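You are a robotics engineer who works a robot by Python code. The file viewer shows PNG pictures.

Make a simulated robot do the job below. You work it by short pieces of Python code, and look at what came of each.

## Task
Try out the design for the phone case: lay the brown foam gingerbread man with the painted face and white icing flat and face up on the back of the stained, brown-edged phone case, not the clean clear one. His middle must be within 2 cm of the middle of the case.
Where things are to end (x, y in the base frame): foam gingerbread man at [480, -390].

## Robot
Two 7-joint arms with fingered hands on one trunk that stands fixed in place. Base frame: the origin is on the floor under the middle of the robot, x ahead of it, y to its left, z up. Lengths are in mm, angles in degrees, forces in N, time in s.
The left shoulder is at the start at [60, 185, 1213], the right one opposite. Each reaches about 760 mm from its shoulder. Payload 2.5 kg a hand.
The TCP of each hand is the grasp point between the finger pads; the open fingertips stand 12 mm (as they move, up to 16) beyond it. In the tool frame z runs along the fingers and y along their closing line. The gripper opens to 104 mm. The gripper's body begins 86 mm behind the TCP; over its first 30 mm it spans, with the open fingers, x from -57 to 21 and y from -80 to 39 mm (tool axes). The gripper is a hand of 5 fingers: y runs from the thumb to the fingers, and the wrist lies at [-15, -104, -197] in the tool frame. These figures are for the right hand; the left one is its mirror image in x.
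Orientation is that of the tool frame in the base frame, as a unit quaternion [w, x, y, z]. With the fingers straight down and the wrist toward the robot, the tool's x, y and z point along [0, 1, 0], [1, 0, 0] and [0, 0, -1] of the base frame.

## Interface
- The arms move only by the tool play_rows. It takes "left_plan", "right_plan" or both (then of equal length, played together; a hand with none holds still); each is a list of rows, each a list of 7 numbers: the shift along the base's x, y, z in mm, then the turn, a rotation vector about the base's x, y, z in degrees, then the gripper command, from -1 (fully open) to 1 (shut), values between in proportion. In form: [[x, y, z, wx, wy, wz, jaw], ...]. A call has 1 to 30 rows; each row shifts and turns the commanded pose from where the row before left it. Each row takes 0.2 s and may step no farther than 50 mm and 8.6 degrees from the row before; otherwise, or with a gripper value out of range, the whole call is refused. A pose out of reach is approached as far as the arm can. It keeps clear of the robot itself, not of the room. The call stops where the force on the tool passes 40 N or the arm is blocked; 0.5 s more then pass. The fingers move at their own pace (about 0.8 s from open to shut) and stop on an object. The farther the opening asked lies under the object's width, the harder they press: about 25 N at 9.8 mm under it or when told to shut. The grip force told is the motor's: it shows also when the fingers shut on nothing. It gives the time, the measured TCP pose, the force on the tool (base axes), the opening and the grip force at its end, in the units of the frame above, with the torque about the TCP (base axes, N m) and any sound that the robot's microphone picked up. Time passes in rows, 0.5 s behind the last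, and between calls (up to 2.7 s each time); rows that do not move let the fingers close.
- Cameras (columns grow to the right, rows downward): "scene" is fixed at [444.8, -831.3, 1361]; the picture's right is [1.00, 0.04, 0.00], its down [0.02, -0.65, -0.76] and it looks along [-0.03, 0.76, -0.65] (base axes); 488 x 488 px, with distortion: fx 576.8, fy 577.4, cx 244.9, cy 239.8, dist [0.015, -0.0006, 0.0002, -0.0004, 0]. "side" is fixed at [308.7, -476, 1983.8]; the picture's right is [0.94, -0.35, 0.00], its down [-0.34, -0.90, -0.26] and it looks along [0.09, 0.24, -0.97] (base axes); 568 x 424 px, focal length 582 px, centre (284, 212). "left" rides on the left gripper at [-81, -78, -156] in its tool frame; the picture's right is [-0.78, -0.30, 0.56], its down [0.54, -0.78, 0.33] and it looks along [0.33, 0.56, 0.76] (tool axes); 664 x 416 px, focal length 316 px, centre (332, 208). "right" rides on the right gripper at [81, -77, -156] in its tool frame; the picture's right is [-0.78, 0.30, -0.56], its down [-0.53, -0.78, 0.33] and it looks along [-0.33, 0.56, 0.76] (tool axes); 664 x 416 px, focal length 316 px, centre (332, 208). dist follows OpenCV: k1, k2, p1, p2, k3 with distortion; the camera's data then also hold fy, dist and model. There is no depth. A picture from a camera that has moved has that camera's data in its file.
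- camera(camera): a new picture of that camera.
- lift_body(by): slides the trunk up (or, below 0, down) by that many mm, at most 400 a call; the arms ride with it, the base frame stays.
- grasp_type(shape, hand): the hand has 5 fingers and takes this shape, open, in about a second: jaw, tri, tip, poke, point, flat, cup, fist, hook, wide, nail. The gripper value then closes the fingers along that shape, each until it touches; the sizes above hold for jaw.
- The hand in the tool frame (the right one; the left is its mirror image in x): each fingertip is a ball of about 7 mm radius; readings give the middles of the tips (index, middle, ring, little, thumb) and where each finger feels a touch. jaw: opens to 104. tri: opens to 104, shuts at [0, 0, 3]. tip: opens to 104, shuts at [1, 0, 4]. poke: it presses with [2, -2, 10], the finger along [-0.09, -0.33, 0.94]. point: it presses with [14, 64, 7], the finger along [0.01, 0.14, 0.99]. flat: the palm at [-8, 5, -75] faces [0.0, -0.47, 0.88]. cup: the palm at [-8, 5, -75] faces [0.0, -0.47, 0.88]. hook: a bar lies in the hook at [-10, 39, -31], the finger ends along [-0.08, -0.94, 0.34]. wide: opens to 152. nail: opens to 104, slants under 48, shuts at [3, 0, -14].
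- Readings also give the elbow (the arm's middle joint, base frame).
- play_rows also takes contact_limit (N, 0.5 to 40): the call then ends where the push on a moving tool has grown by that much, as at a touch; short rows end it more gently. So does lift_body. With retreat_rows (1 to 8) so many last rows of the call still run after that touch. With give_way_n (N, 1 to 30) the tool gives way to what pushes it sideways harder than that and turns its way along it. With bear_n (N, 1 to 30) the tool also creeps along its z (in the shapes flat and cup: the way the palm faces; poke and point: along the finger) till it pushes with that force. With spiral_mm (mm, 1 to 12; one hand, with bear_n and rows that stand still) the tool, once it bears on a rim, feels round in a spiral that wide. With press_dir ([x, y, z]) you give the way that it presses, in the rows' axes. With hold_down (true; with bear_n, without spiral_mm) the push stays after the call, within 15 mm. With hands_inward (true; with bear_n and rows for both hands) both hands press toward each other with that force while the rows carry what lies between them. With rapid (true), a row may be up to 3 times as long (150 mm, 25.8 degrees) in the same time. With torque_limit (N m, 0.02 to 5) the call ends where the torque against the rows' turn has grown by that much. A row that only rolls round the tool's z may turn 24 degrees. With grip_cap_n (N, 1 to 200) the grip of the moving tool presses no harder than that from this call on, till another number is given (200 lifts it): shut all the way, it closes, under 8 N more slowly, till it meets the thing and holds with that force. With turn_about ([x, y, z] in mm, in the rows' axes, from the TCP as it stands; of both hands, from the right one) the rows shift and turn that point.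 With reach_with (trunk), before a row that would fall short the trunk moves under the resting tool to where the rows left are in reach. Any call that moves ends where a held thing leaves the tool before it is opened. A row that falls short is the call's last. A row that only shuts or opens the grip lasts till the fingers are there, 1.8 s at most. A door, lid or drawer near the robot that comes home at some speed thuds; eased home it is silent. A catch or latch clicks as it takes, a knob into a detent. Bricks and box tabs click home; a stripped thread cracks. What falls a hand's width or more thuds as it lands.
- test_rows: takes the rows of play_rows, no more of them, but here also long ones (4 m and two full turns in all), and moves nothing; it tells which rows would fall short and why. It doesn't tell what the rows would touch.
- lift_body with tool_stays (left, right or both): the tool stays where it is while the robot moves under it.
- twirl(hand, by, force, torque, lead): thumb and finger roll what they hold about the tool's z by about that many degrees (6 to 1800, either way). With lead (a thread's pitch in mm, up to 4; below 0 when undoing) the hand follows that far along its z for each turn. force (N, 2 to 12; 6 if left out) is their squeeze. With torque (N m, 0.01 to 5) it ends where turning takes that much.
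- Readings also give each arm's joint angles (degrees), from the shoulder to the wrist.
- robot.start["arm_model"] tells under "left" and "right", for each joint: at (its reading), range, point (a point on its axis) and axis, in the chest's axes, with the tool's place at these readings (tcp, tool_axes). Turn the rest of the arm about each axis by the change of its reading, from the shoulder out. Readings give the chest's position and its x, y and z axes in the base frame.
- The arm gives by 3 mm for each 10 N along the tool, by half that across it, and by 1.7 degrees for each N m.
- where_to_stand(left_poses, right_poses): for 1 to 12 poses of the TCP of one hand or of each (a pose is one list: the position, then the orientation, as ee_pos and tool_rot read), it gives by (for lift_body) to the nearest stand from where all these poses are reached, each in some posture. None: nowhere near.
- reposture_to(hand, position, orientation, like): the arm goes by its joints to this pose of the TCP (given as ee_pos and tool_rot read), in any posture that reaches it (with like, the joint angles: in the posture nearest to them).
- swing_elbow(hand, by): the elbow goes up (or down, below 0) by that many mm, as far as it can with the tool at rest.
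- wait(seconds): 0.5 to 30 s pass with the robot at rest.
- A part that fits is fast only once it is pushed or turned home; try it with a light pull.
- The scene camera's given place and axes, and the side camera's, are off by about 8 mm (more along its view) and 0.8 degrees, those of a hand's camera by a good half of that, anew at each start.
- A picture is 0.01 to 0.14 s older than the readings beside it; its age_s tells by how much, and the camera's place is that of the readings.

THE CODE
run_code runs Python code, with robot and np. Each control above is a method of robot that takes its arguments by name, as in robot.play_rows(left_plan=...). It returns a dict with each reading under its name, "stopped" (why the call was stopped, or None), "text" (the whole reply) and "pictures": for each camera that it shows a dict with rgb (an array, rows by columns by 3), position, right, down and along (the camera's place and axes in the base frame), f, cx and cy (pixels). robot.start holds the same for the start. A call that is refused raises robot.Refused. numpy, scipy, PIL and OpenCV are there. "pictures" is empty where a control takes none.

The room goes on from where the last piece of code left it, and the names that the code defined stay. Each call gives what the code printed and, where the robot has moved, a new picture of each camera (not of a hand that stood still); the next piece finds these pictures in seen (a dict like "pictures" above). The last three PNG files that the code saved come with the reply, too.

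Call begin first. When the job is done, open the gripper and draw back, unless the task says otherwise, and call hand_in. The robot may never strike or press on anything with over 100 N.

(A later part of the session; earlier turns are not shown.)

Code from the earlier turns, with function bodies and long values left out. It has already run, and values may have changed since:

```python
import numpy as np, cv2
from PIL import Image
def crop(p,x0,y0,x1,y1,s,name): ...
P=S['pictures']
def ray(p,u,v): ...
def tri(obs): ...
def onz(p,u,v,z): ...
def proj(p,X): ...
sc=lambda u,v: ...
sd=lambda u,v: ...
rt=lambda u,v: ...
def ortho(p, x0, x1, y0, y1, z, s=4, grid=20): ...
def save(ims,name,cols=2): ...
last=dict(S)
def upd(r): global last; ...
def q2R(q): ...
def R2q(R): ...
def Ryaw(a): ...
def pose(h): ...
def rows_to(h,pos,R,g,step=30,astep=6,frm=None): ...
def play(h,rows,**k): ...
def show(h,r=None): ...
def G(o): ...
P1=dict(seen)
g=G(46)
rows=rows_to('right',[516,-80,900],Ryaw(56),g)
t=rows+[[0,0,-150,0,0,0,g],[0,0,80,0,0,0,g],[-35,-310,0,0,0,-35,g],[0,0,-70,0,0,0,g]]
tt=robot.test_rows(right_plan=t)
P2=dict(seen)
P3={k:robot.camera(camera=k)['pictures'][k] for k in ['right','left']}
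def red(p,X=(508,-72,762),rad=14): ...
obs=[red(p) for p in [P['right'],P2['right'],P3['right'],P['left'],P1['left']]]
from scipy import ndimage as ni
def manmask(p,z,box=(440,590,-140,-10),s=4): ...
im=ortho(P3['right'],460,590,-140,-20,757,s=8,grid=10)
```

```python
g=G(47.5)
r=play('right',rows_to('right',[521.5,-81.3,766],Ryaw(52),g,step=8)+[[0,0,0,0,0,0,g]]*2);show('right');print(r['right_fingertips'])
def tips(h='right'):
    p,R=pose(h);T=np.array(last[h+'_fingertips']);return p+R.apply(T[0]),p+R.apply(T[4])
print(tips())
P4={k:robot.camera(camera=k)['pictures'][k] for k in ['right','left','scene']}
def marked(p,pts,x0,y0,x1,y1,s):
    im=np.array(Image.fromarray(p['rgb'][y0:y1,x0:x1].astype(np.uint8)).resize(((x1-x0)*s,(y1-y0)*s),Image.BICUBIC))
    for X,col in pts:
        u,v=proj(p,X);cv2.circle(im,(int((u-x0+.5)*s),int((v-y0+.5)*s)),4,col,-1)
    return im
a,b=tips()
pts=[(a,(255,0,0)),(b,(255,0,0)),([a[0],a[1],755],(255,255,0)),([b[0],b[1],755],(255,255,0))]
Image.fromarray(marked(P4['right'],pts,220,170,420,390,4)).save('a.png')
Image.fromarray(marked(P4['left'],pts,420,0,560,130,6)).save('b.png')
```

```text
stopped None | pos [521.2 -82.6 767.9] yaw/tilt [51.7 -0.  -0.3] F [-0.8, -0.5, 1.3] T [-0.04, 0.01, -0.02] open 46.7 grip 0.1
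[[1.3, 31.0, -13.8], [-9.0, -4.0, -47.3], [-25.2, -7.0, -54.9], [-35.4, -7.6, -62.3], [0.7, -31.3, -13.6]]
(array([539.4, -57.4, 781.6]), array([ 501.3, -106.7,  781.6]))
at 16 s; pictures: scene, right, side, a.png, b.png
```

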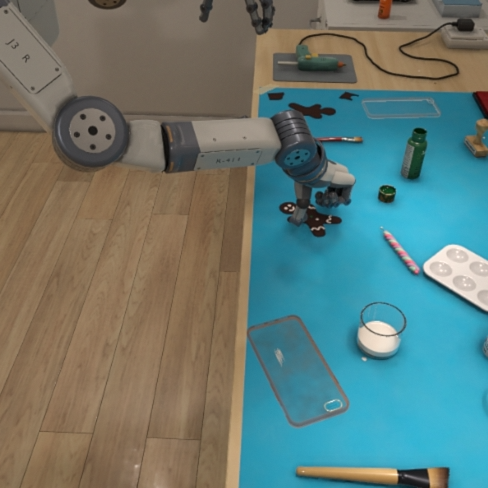

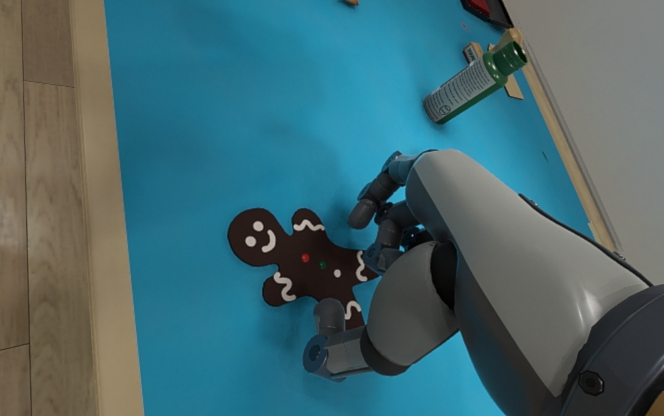

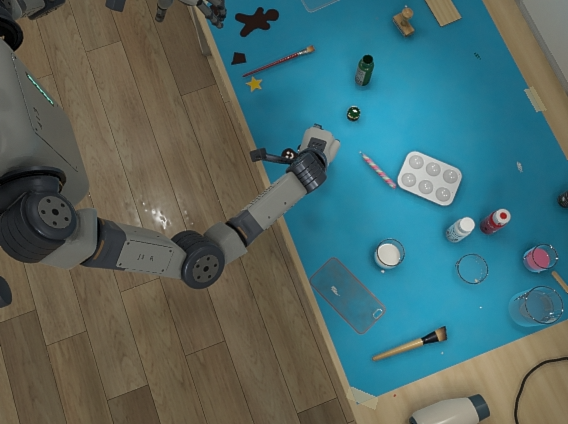

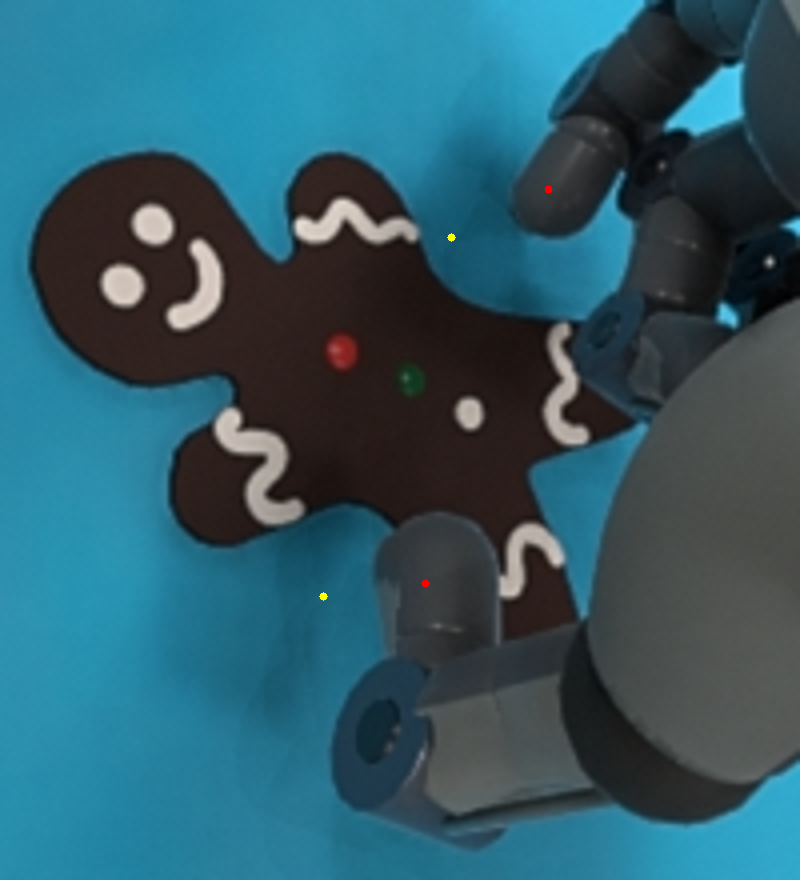

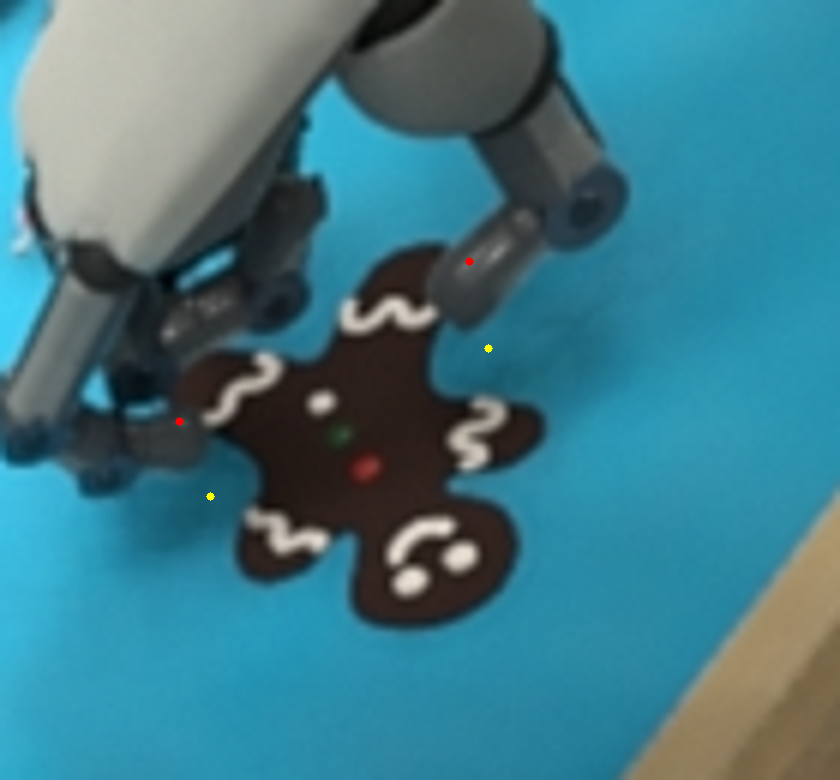

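```python
r=play('right',[[0.8,0.8,-4,0,0,0,g],[0,0,-3,0,0,0,g],[0,0,0,0,0,0,g],[0,0,0,0,0,0,g]]);show('right')
r=play('right',[[0,0,-1,0,0,0,g]]*22,contact_limit=3);show('right');print(r['text'])
print(tips())
P5={k:robot.camera(camera=k)['pictures'][k] for k in ['right','left']}
a,b=tips()
pts=[(a,(255,0,0)),(b,(255,0,0))]
Image.fromarray(marked(P5['right'],pts,220,170,420,390,4)).save('a.png')
Image.fromarray(marked(P5['left'],pts,420,0,560,130,6)).save('b.png')
```

```text
stopped None | pos [524.  -81.7 759.7] yaw/tilt [51.7 -0.1 -0.3] F [-0.1, 0.6, 1.0] T [-0.01, -0.01, -0.02] open 46.7 grip 0.1
stopped stopped in row 9 (right hand): the force on the tool changed by as much as was asked; the commanded pose now lies on the row's line, as far along as the tool got | pos [524.2 -80.7 754.2] yaw/tilt [51.9  0.  -0.4] F [-0.6, -1.0, 0.2] T [0.03, -0.06, -0.02] open 47.2 grip 0.0
clock: 19.7
left_ee_pos: [370.3, 200.5, 982.0]
left_tool_rot: [0.001, 0.844, 0.537, 0.001]
left_force: [0.0, 0.4, 0.2]
left_ft_torque: [-0.01, 0.0, -0.01]
left_opening: 103.7
left_grip_force: 0.1
left_shape: jaw
left_fingertips: [[-5.9, 58.5, 2.2], [11.0, 58.9, 4.3], [27.0, 60.0, 0.2], [42.8, 57.2, -19.4], [0.6, -59.6, 2.1]]
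left_joint angles: [8.0, 36.4, 5.5, 136.0, 50.0, -98.2, 5.1]
left_elbow: [110.7, 345.2, 998.8]
right_ee_pos: [524.2, -80.7, 754.2]
right_tool_rot: [0.001, 0.326, 0.945, -0.003]
right_force: [-0.6, -1.0, 0.2]
right_ft_torque: [0.03, -0.06, -0.02]
right_opening: 47.2
right_grip_force: 0.0
right_shape: nail
right_fingertips: [[1.3, 31.0, -13.8], [-9.0, -4.0, -47.3], [-25.2, -7.0, -54.9], [-35.4, -7.6, -62.3], [0.9, -31.3, -14.9]]
right_touch: [[3.2, 28.4, -6.0], -, -, -, -]
right_joint angles: [37.5, 17.4, -42.1, 56.0, 59.7, -49.1, -40.8]
right_elbow: [229.4, -251.9, 1015.8]
right joints allow a turn about the tool's z of: [100.0, -20.0]
trunk travel left (down, up): [-608.0, 332.0]
chest position: [0.4, -0.4, 1213.0]
chest axes: [[1.0, 0.0, 0.0001], [0.0, 1.0, 0.0], [-0.0001, 0.0, 1.0]]
stopped in row 9 (right hand): the force on the tool changed by as much as was asked; the commanded pose now lies on the row's line, as far along as the tool got
(array([542.3, -55.4, 767.8]), array([ 504.2, -104.7,  769.3]))
at 20 s; pictures: scene, right, side, a.png, b.png
```

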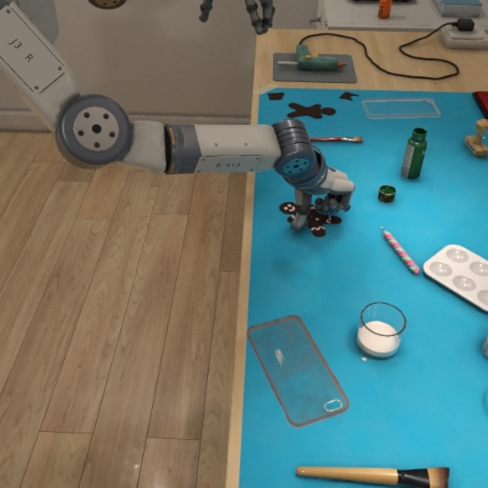

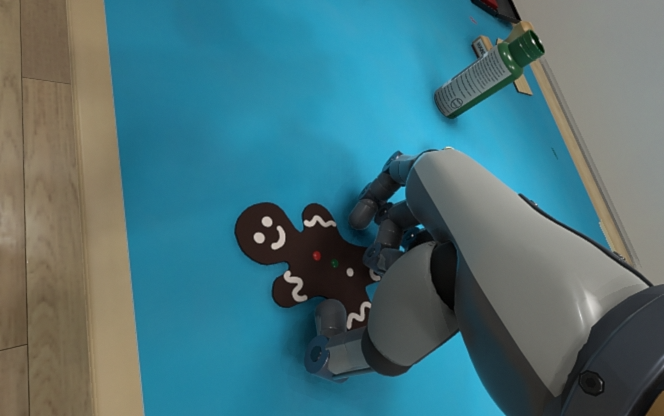

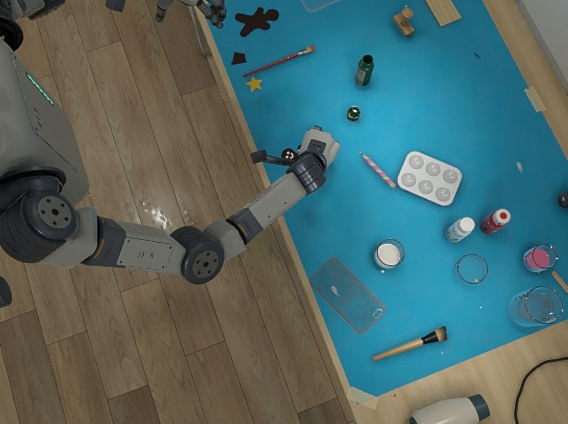

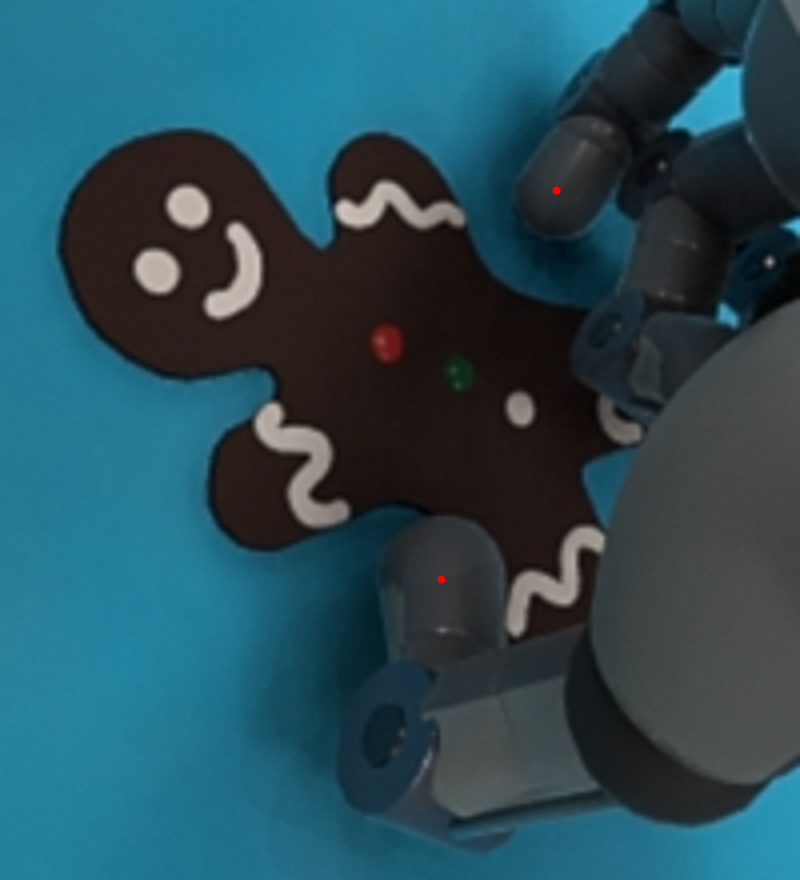

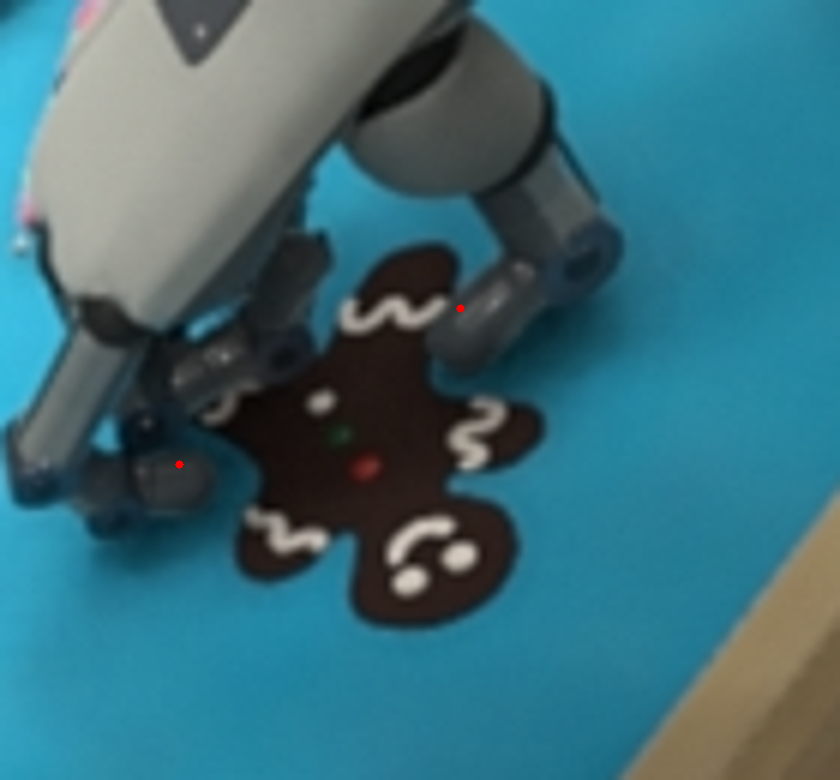

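```python
def ortho_m(p,box,z,pts,s=8,grid=10):
    im=ortho(p,*box,z,s=s,grid=grid)
    for X,rad,col in pts:
        cv2.circle(im,(int((X[0]-box[0])*s),int((box[3]-X[1])*s)),int(rad*s),col,1)
    return im
a,b=tips()
box=(470,570,-130,-30)
pts=[(a,7,(255,0,0)),(b,7,(255,0,0)),((a+b)/2,1,(255,255,0))]
save([ortho_m(p,box,762,pts,s=6) for p in [P5['right'],P4['right'],P2['right'],P5['left']]],'a.png')
```

```text
at 20 s; pictures: a.png
```

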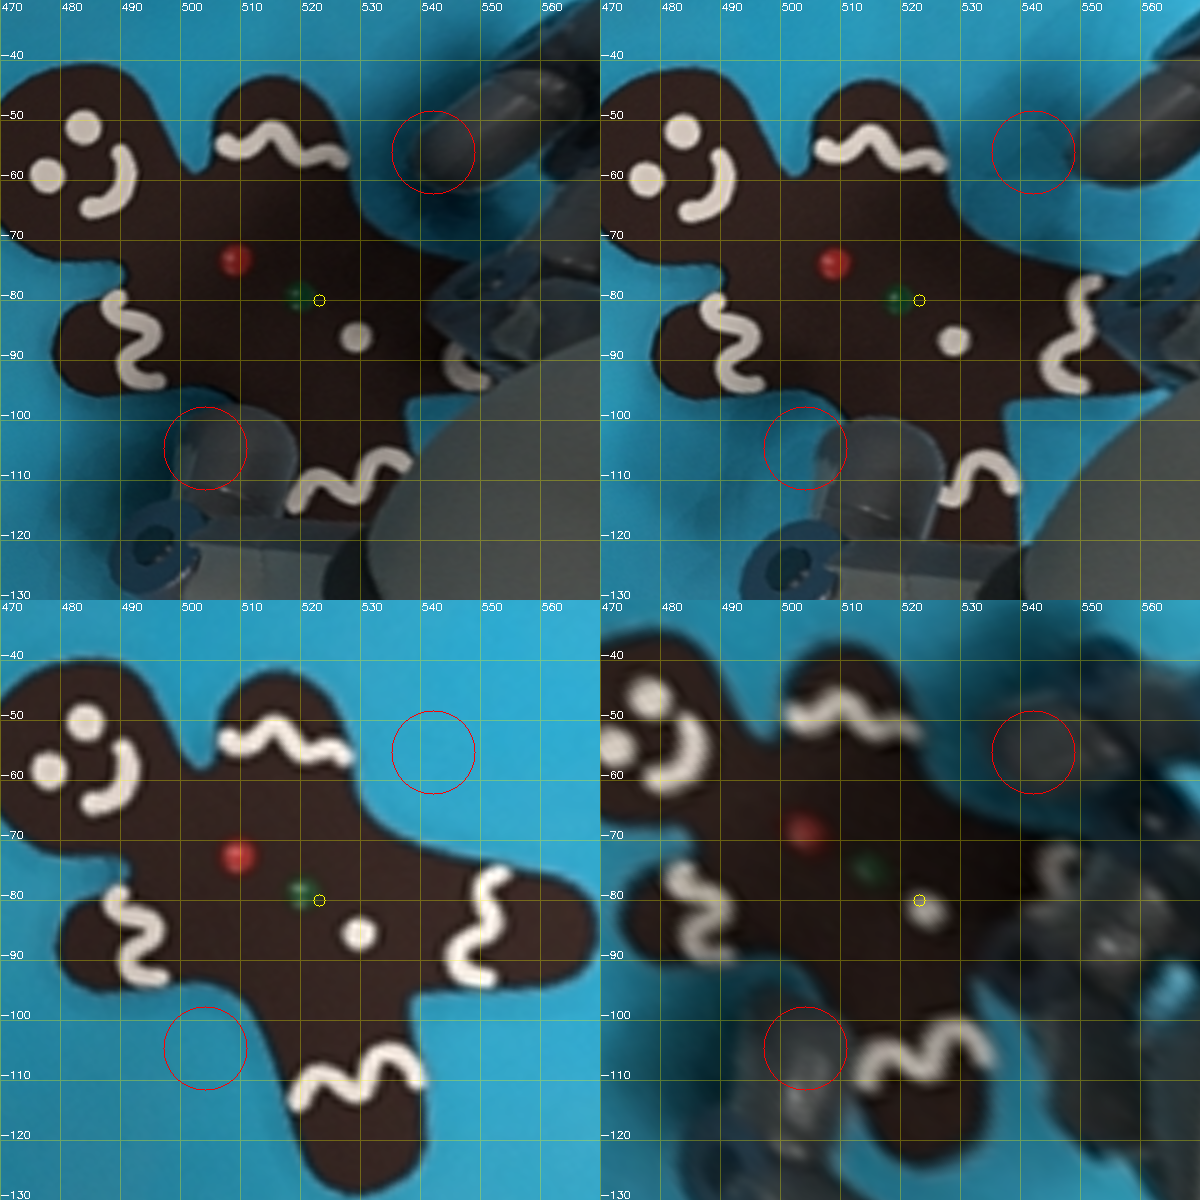

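```python
Z=[0,0,0,0,0,0,g]
r=play('right',[[0,0,4,0,0,0,g],Z,[-3,-2,0,0,0,0,g],Z,Z]);show('right')
p,_=pose('right');d=np.array([521,-82.6])-p[:2];print(d)
if np.linalg.norm(d)>1.2:
    r=play('right',[[float(d[0]),float(d[1]),0,0,0,0,g],Z,Z]);show('right')
r=play('right',[[0,0,-1,0,0,0,g]]*9,contact_limit=2.5);show('right')
r=play('right',[Z]*6,bear_n=3);show('right');print(r.get('right_touch'),r['right_fingertips'])
print(tips())
P6={k:robot.camera(camera=k)['pictures'][k] for k in ['right','left']}
a,b=tips()
pts=[(a,(255,0,0)),(b,(255,0,0))]
Image.fromarray(marked(P6['right'],pts,220,170,420,390,4)).save('a.png')
Image.fromarray(marked(P6['left'],pts,420,0,560,130,6)).save('b.png')
```

```text
stopped None | pos [521.1 -83.8 757.4] yaw/tilt [51.8 -0.1 -0.5] F [-0.8, 0.0, 0.1] T [-0.01, -0.01, -0.01] open 46.9 grip 0.2
[-0.1  1.2]
stopped None | pos [519.9 -81.4 756.7] yaw/tilt [51.8 -0.1 -0.5] F [-0.5, -0.1, 0.7] T [-0.01, 0.05, -0.01] open 46.9 grip 0.0
stopped stopped in row 7 (right hand): the force on the tool changed by as much as was asked; the commanded pose now lies on the row's line, as far along as the tool got | pos [521.3 -81.8 754.1] yaw/tilt [51.9 -0.1 -0.5] F [-0.2, -0.3, -0.3] T [-0.03, 0.05, 0.03] open 48.0 grip 0.0
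stopped None | pos [521.1 -81.4 753.7] yaw/tilt [51.8  0.  -0.4] F [0.6, 0.4, 2.3] T [-0.07, 0.0, 0.0] open 47.5 grip 0.0
[None, None, None, None, [-3.1, -27.1, -6.2]] [[0.8, 29.8, -14.4], [-9.0, -4.0, -47.3], [-25.2, -7.0, -54.9], [-35.4, -7.6, -62.3], [0.2, -32.4, -13.7]]
(array([538.9, -57.4, 767.9]), array([ 500.9, -106.7,  767.6]))
at 25 s; pictures: scene, right, side, a.png, b.png
```

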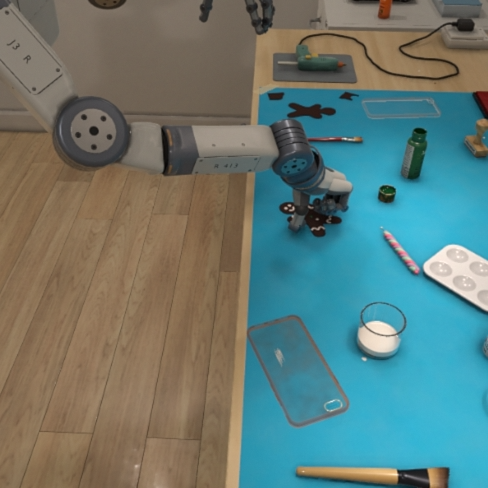

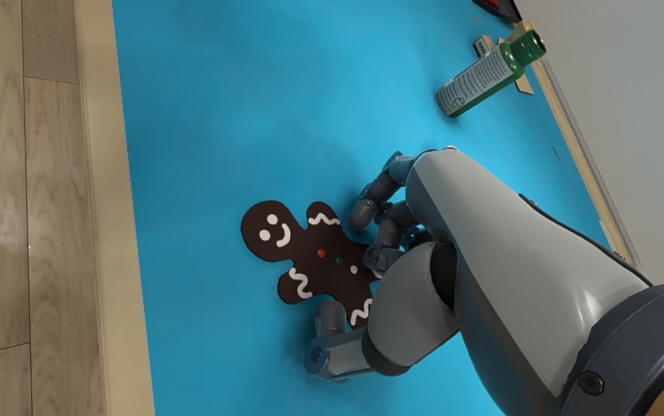

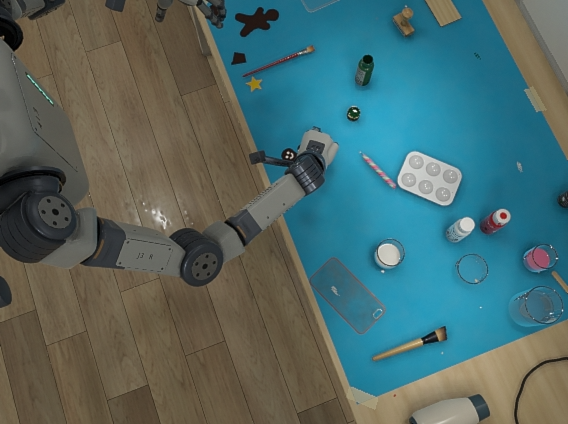

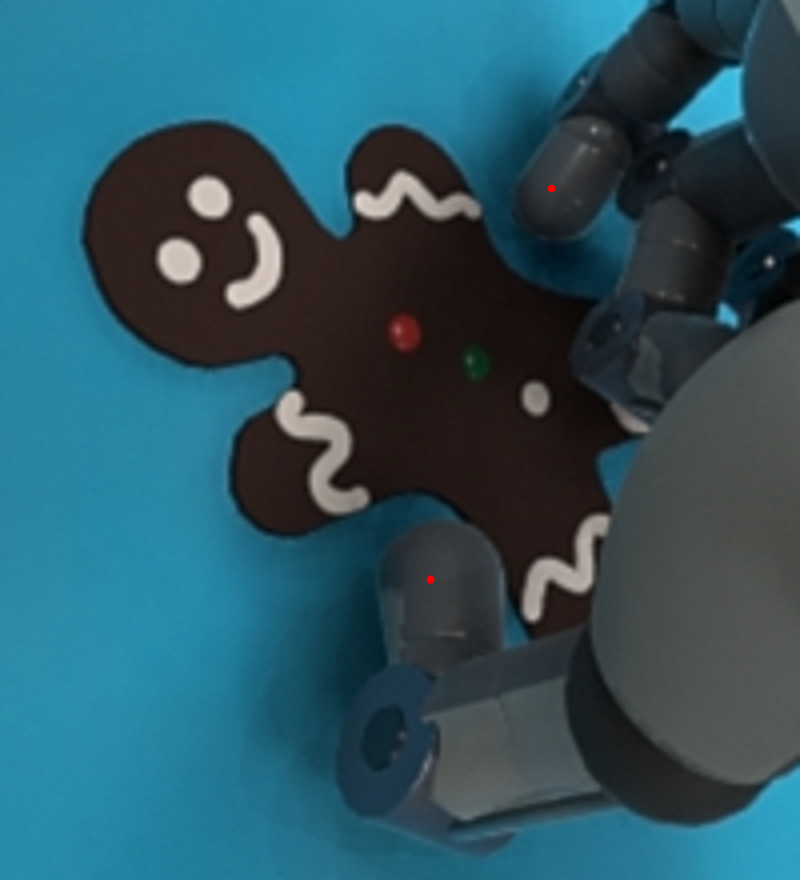

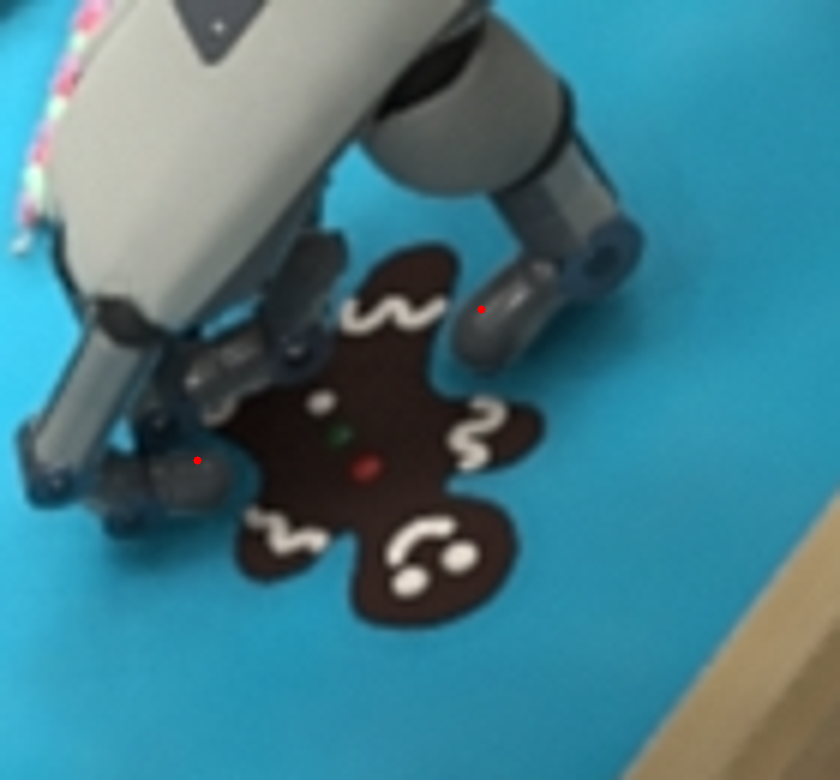

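```python
C=[0,0,0,0,0,0,1]
r=play('right',[C]*6,bear_n=3,grip_cap_n=5);show('right');print(r.get('right_touch'),r['right_fingertips'])
print(r['text'].splitlines()[-1])
def look():
    Q={k:robot.camera(camera=k)['pictures'][k] for k in ['right','left','scene']}
    a,b=tips();pts=[(a,(255,0,0)),(b,(255,0,0))]
    Image.fromarray(marked(Q['right'],pts,220,170,420,390,4)).save('a.png')
    Image.fromarray(marked(Q['left'],pts,420,0,560,130,6)).save('b.png')
    return Q
P7=look()
```

```text
stopped None | pos [521.2 -81.7 752.7] yaw/tilt [51.8 -0.2 -0.2] F [-1.3, -0.2, 4.0] T [0.04, 0.01, 0.05] open 35.7 grip 4.9
[[1.5, 21.2, -7.2], None, None, None, [1.2, -21.2, -8.9]] [[1.8, 24.4, -14.5], [-9.2, -4.0, -55.0], [-25.4, -6.8, -61.1], [-36.3, -8.3, -68.4], [2.1, -26.3, -15.6]]
chest axes: [[1.0, 0.0, 0.0004], [0.0, 1.0, 0.0], [-0.0004, 0.0, 1.0]]
at 27 s; pictures: scene, right, side, a.png, b.png
```

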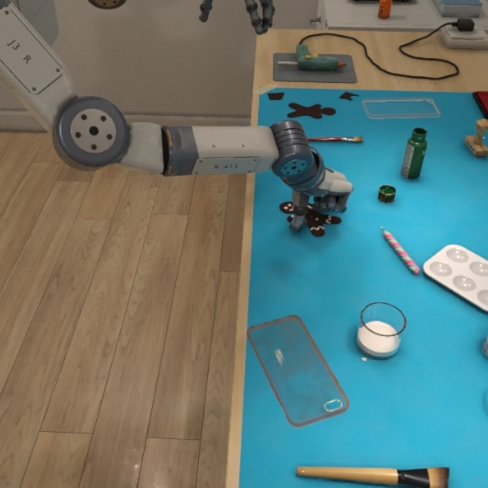

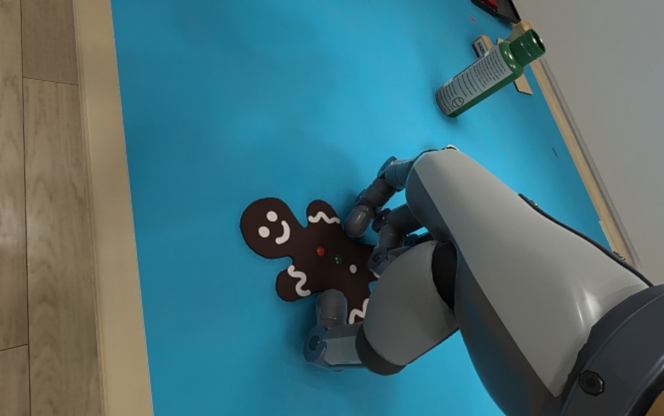

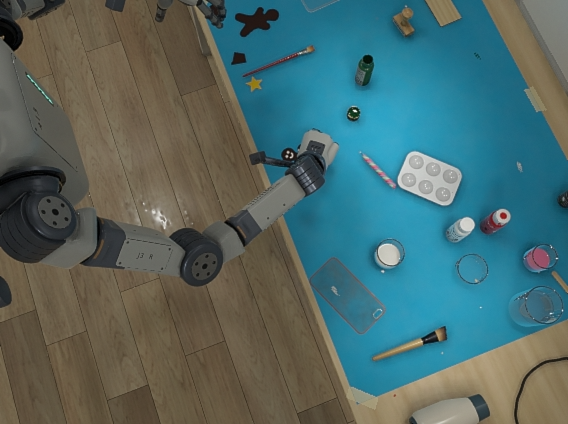

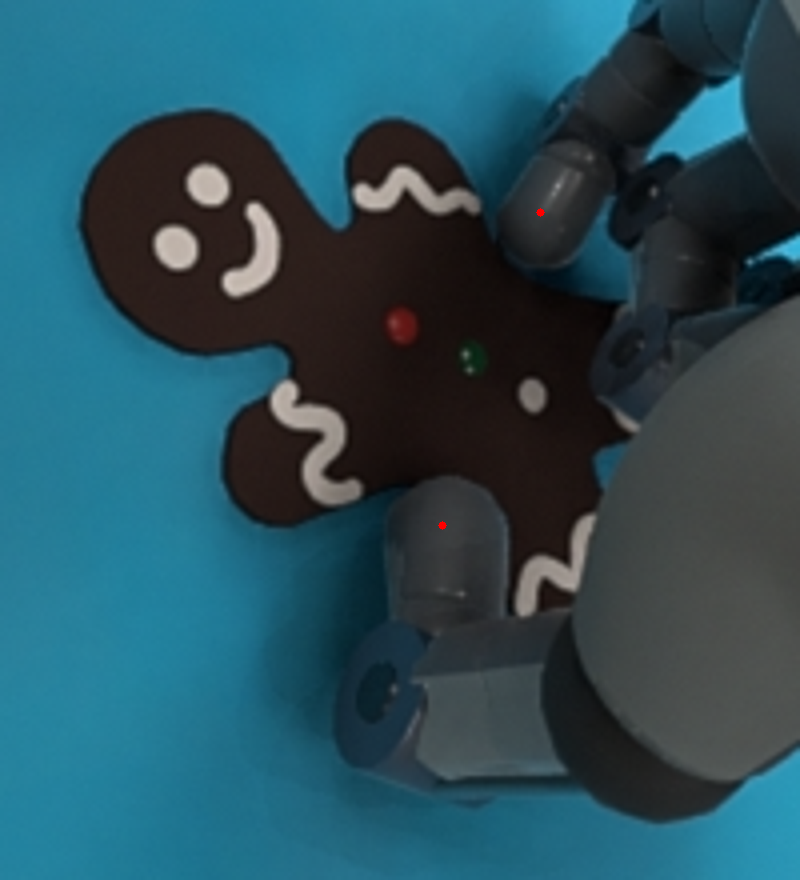

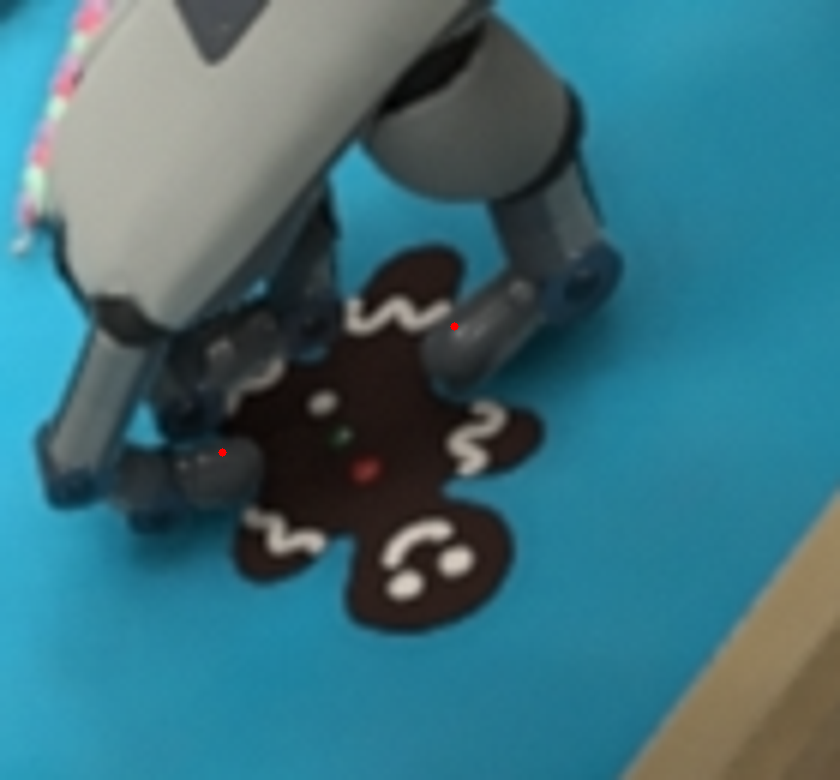

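```python
r=play('right',[[0,0,4,0,0,0,1],[0,0,4,0,0,0,1],[0,0,8,0,0,0,1],[0,0,8,0,0,0,1],C,C]);show('right');print(r.get('right_touch'),r['right_fingertips'])
P8=look()
```

```text
stopped None | pos [522.4 -81.3 775.3] yaw/tilt [51.8 -0.1 -0.3] F [0.1, -0.8, 0.5] T [0.0, 0.02, 0.01] open 35.1 grip 5.4
[[-1.7, 19.3, -7.0], None, None, None, [-0.1, -20.8, -7.0]] [[2.1, 24.9, -12.9], [-9.3, -3.8, -56.9], [-24.2, -5.7, -63.3], [-36.3, -6.2, -70.1], [2.0, -26.0, -14.6]]
at 28 s; pictures: scene, right, side, a.png, b.png
```

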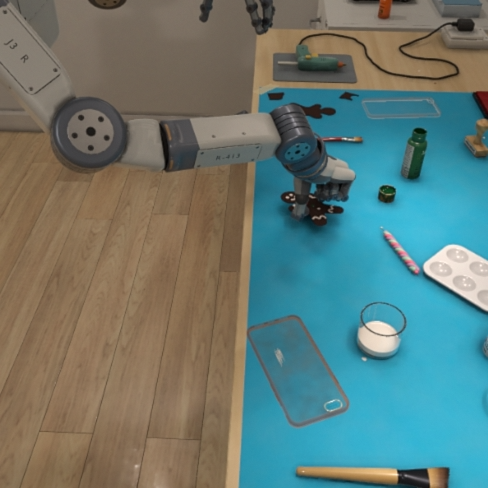

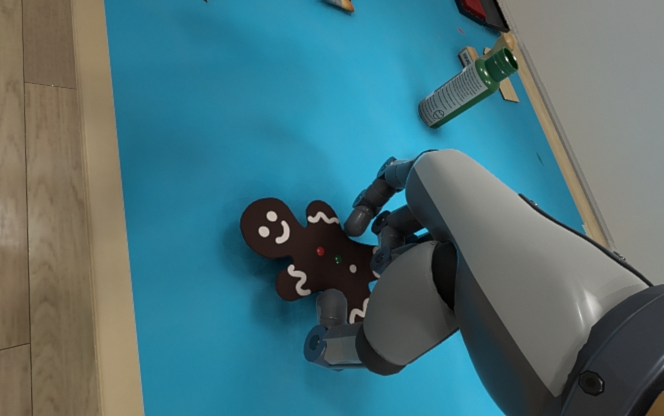

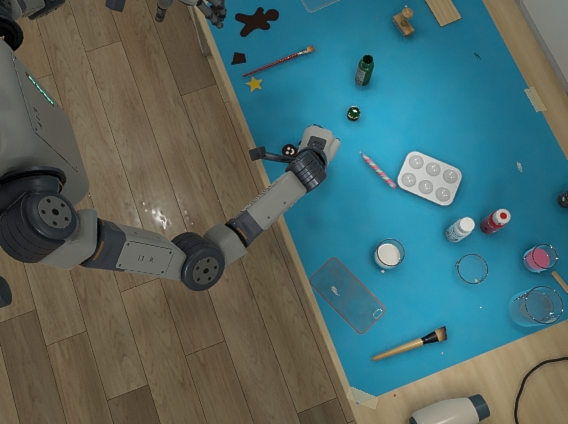

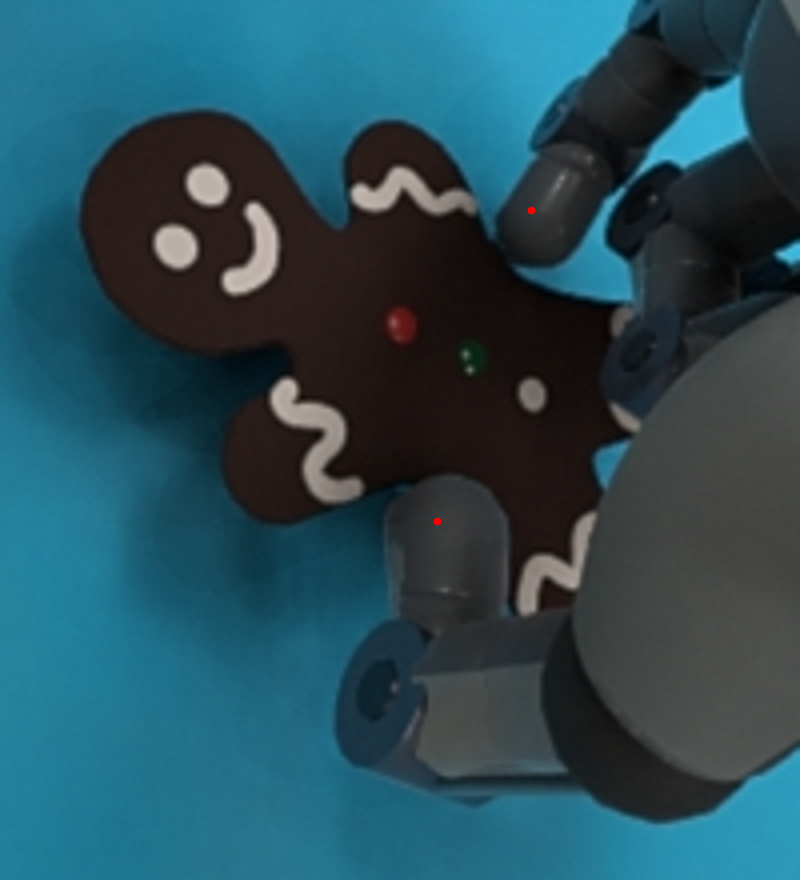

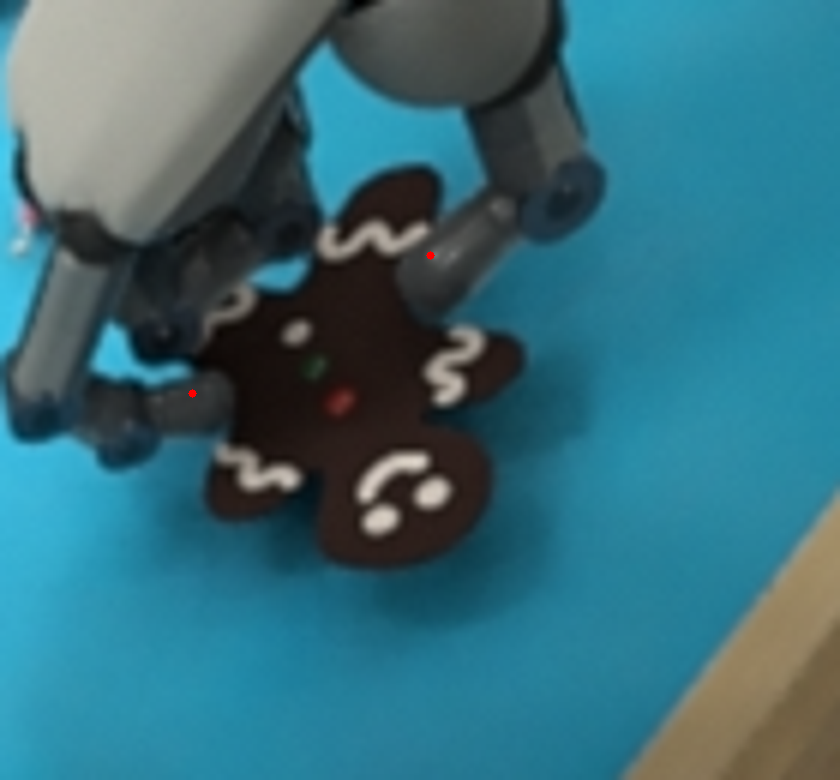

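```python
r=play('right',rows_to('right',[515,-88,805],Ryaw(52),1,step=7));show('right')
rows=rows_to('right',[484,-300,805],Ryaw(22),1,step=11)
r=play('right',rows+[C]);show('right');print(r.get('right_touch'))
P9={k:robot.camera(camera=k)['pictures'][k] for k in ['right']}
```

```text
stopped None | pos [513.7 -88.1 803.8] yaw/tilt [51.8 -0.1  0.1] F [-1.8, 0.3, 0.4] T [-0.01, 0.02, -0.01] open 35.1 grip 4.7
stopped stopped in row 4 (right hand): the held thing left the tool; the commanded pose is now the measured one | pos [ 508.8 -112.3  806.2] yaw/tilt [48.8 -0.3  0.1] F [0.2, -0.8, 0.1] T [-0.01, 0.0, 0.03] open 19.8 grip 0.1
None
at 31 s; pictures: scene, right, side
```

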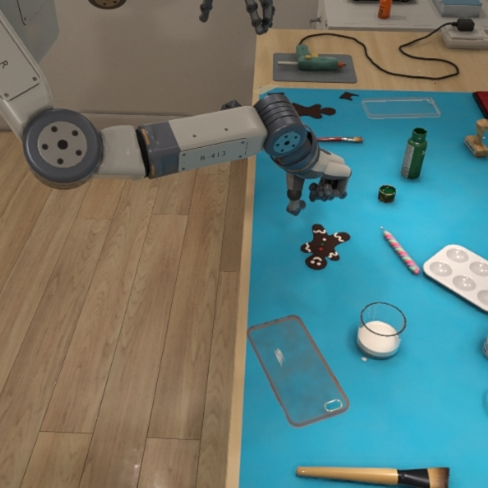

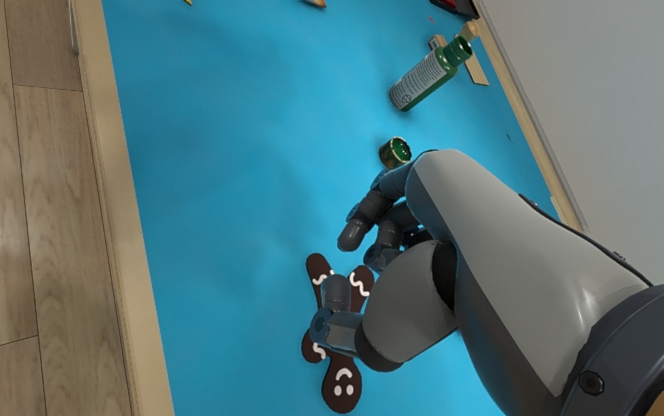

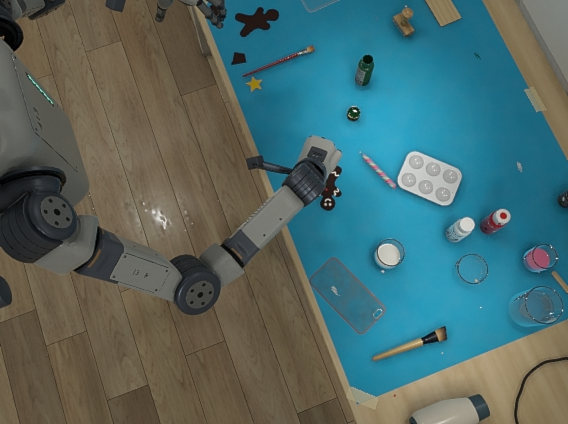

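```python
print(r['text'])
g=G(47.5)
r=play('right',rows_to('right',[520,-150,880],Ryaw(30),g,step=20)+[[0,0,0,0,0,0,g]]*2);show('right')
P10={k:robot.camera(camera=k)['pictures'][k] for k in ['right','left','scene','side']}
save([ortho(P10[k],450,600,-230,-80,762) for k in ['right','left','scene','side']],'a.png')
```

```text
clock: 30.7
left_ee_pos: [370.4, 200.4, 982.1]
left_tool_rot: [0.001, 0.844, 0.537, 0.001]
left_force: [-0.6, 0.2, 0.1]
left_ft_torque: [0.0, 0.05, 0.0]
left_opening: 103.7
left_grip_force: 0.1
left_shape: jaw
left_fingertips: [[-5.9, 58.5, 2.2], [11.0, 58.9, 4.3], [27.0, 60.0, 0.2], [42.8, 57.2, -19.4], [0.6, -59.6, 2.1]]
left_joint angles: [8.0, 36.4, 5.5, 136.0, 50.0, -98.2, 5.1]
left_elbow: [110.7, 345.2, 998.8]
right_ee_pos: [508.8, -112.3, 806.2]
right_tool_rot: [0.002, 0.352, 0.936, 0.002]
right_force: [0.2, -0.8, 0.1]
right_ft_torque: [-0.01, 0.0, 0.03]
right_opening: 19.8
right_grip_force: 0.1
right_shape: nail
right_fingertips: [[4.2, 14.9, -14.4], [-9.7, -4.0, -48.4], [-25.2, -7.2, -55.4], [-35.8, -7.9, -62.2], [2.0, -18.8, -14.4]]
right_joint angles: [33.9, 27.6, -39.0, 75.3, 57.5, -56.4, -29.0]
right_elbow: [211.2, -297.7, 1018.9]
right joints allow a turn about the tool's z of: [130.0, -50.0]
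trunk travel left (down, up): [-608.0, 332.0]
chest position: [0.5, -0.5, 1213.0]
chest axes: [[1.0, 0.0, 0.0], [0.0, 1.0, 0.0001], [0.0, -0.0001, 1.0]]
stopped in row 4 (right hand): the held thing left the tool; the commanded pose is now the measured one
stopped None | pos [ 520.2 -149.7  879.9] yaw/tilt [29.8 -0.1 -0.2] F [-0.4, 1.1, 0.0] T [0.03, -0.01, 0.01] open 47.4 grip 0.1
at 33 s; pictures: scene, right, side, a.png
```

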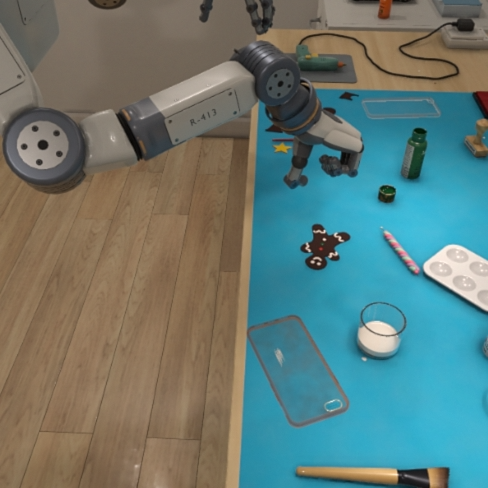

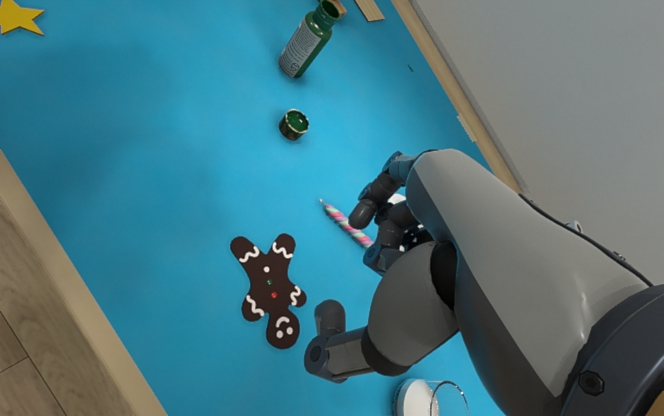

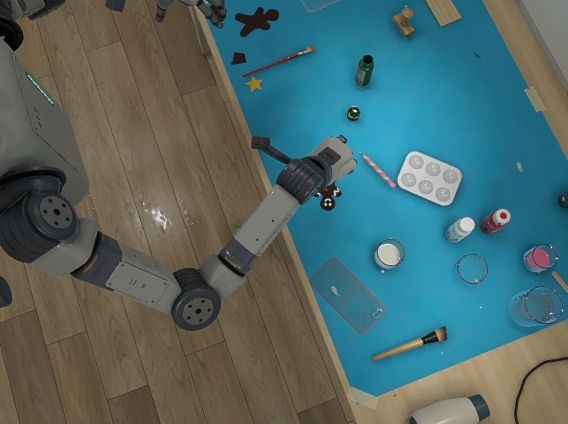

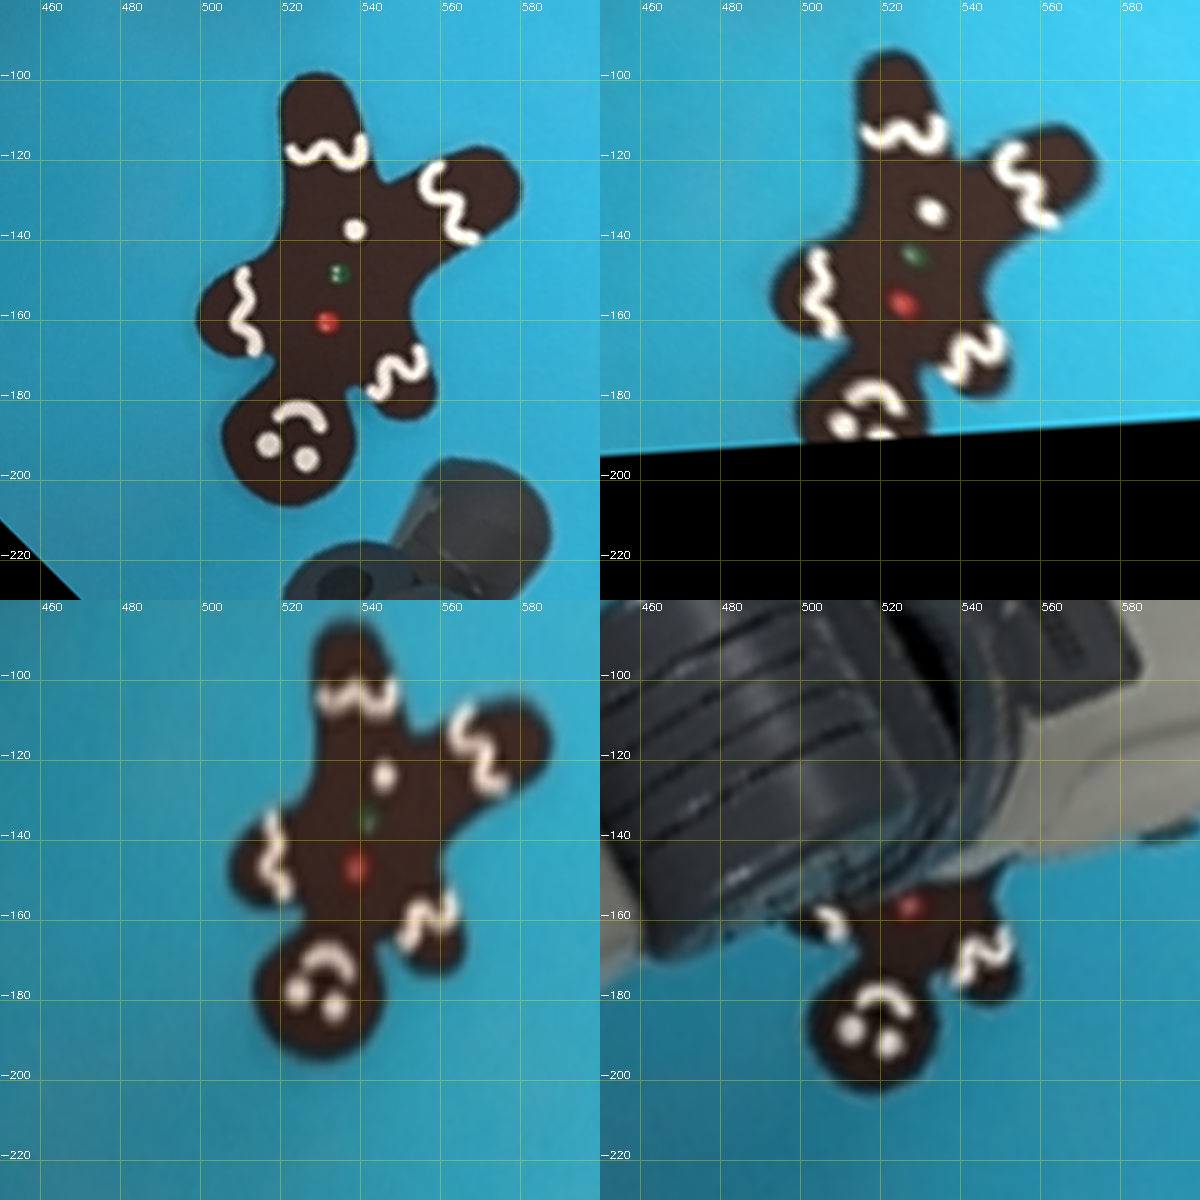

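```python
Z=[0,0,0,0,0,0,g]
r=play('right',rows_to('right',[470,-420,880],Ryaw(22),g,step=25)+[Z,Z]);show('right')
K1=robot.camera(camera='right')['pictures']['right']
r=play('right',rows_to('right',[490,-480,850],Ryaw(22),g,step=20)+[Z,Z]);show('right')
K2=robot.camera(camera='right')['pictures']['right']
r=play('right',rows_to('right',[484,-440,815],Ryaw(22),g,step=15)+[Z,Z]);show('right')
K3=robot.camera(camera='right')['pictures']['right']
save([ortho(p,400,580,-490,-290,769,s=3) for p in [K1,K2,K3]],'a.png',3)
Image.fromarray(marked(K2,[],130,60,420,360,3)).save('b.png')
```

```text
stopped None | pos [ 469.7 -421.8  880.1] yaw/tilt [22.2 -0.1  0.3] F [0.1, 0.5, -0.4] T [-0.01, 0.0, 0.0] open 47.4 grip 0.0
stopped None | pos [ 490.6 -477.9  850.3] yaw/tilt [22.   0.5 -0.1] F [1.5, 0.0, 0.2] T [-0.01, -0.03, 0.02] open 47.4 grip 0.1
stopped None | pos [ 482.4 -439.6  812.5] yaw/tilt [22.   0.  -0.3] F [-0.5, -0.2, -0.2] T [0.02, -0.02, 0.0] open 47.4 grip 0.0
at 38 s; pictures: scene, right, side, a.png, b.png
```

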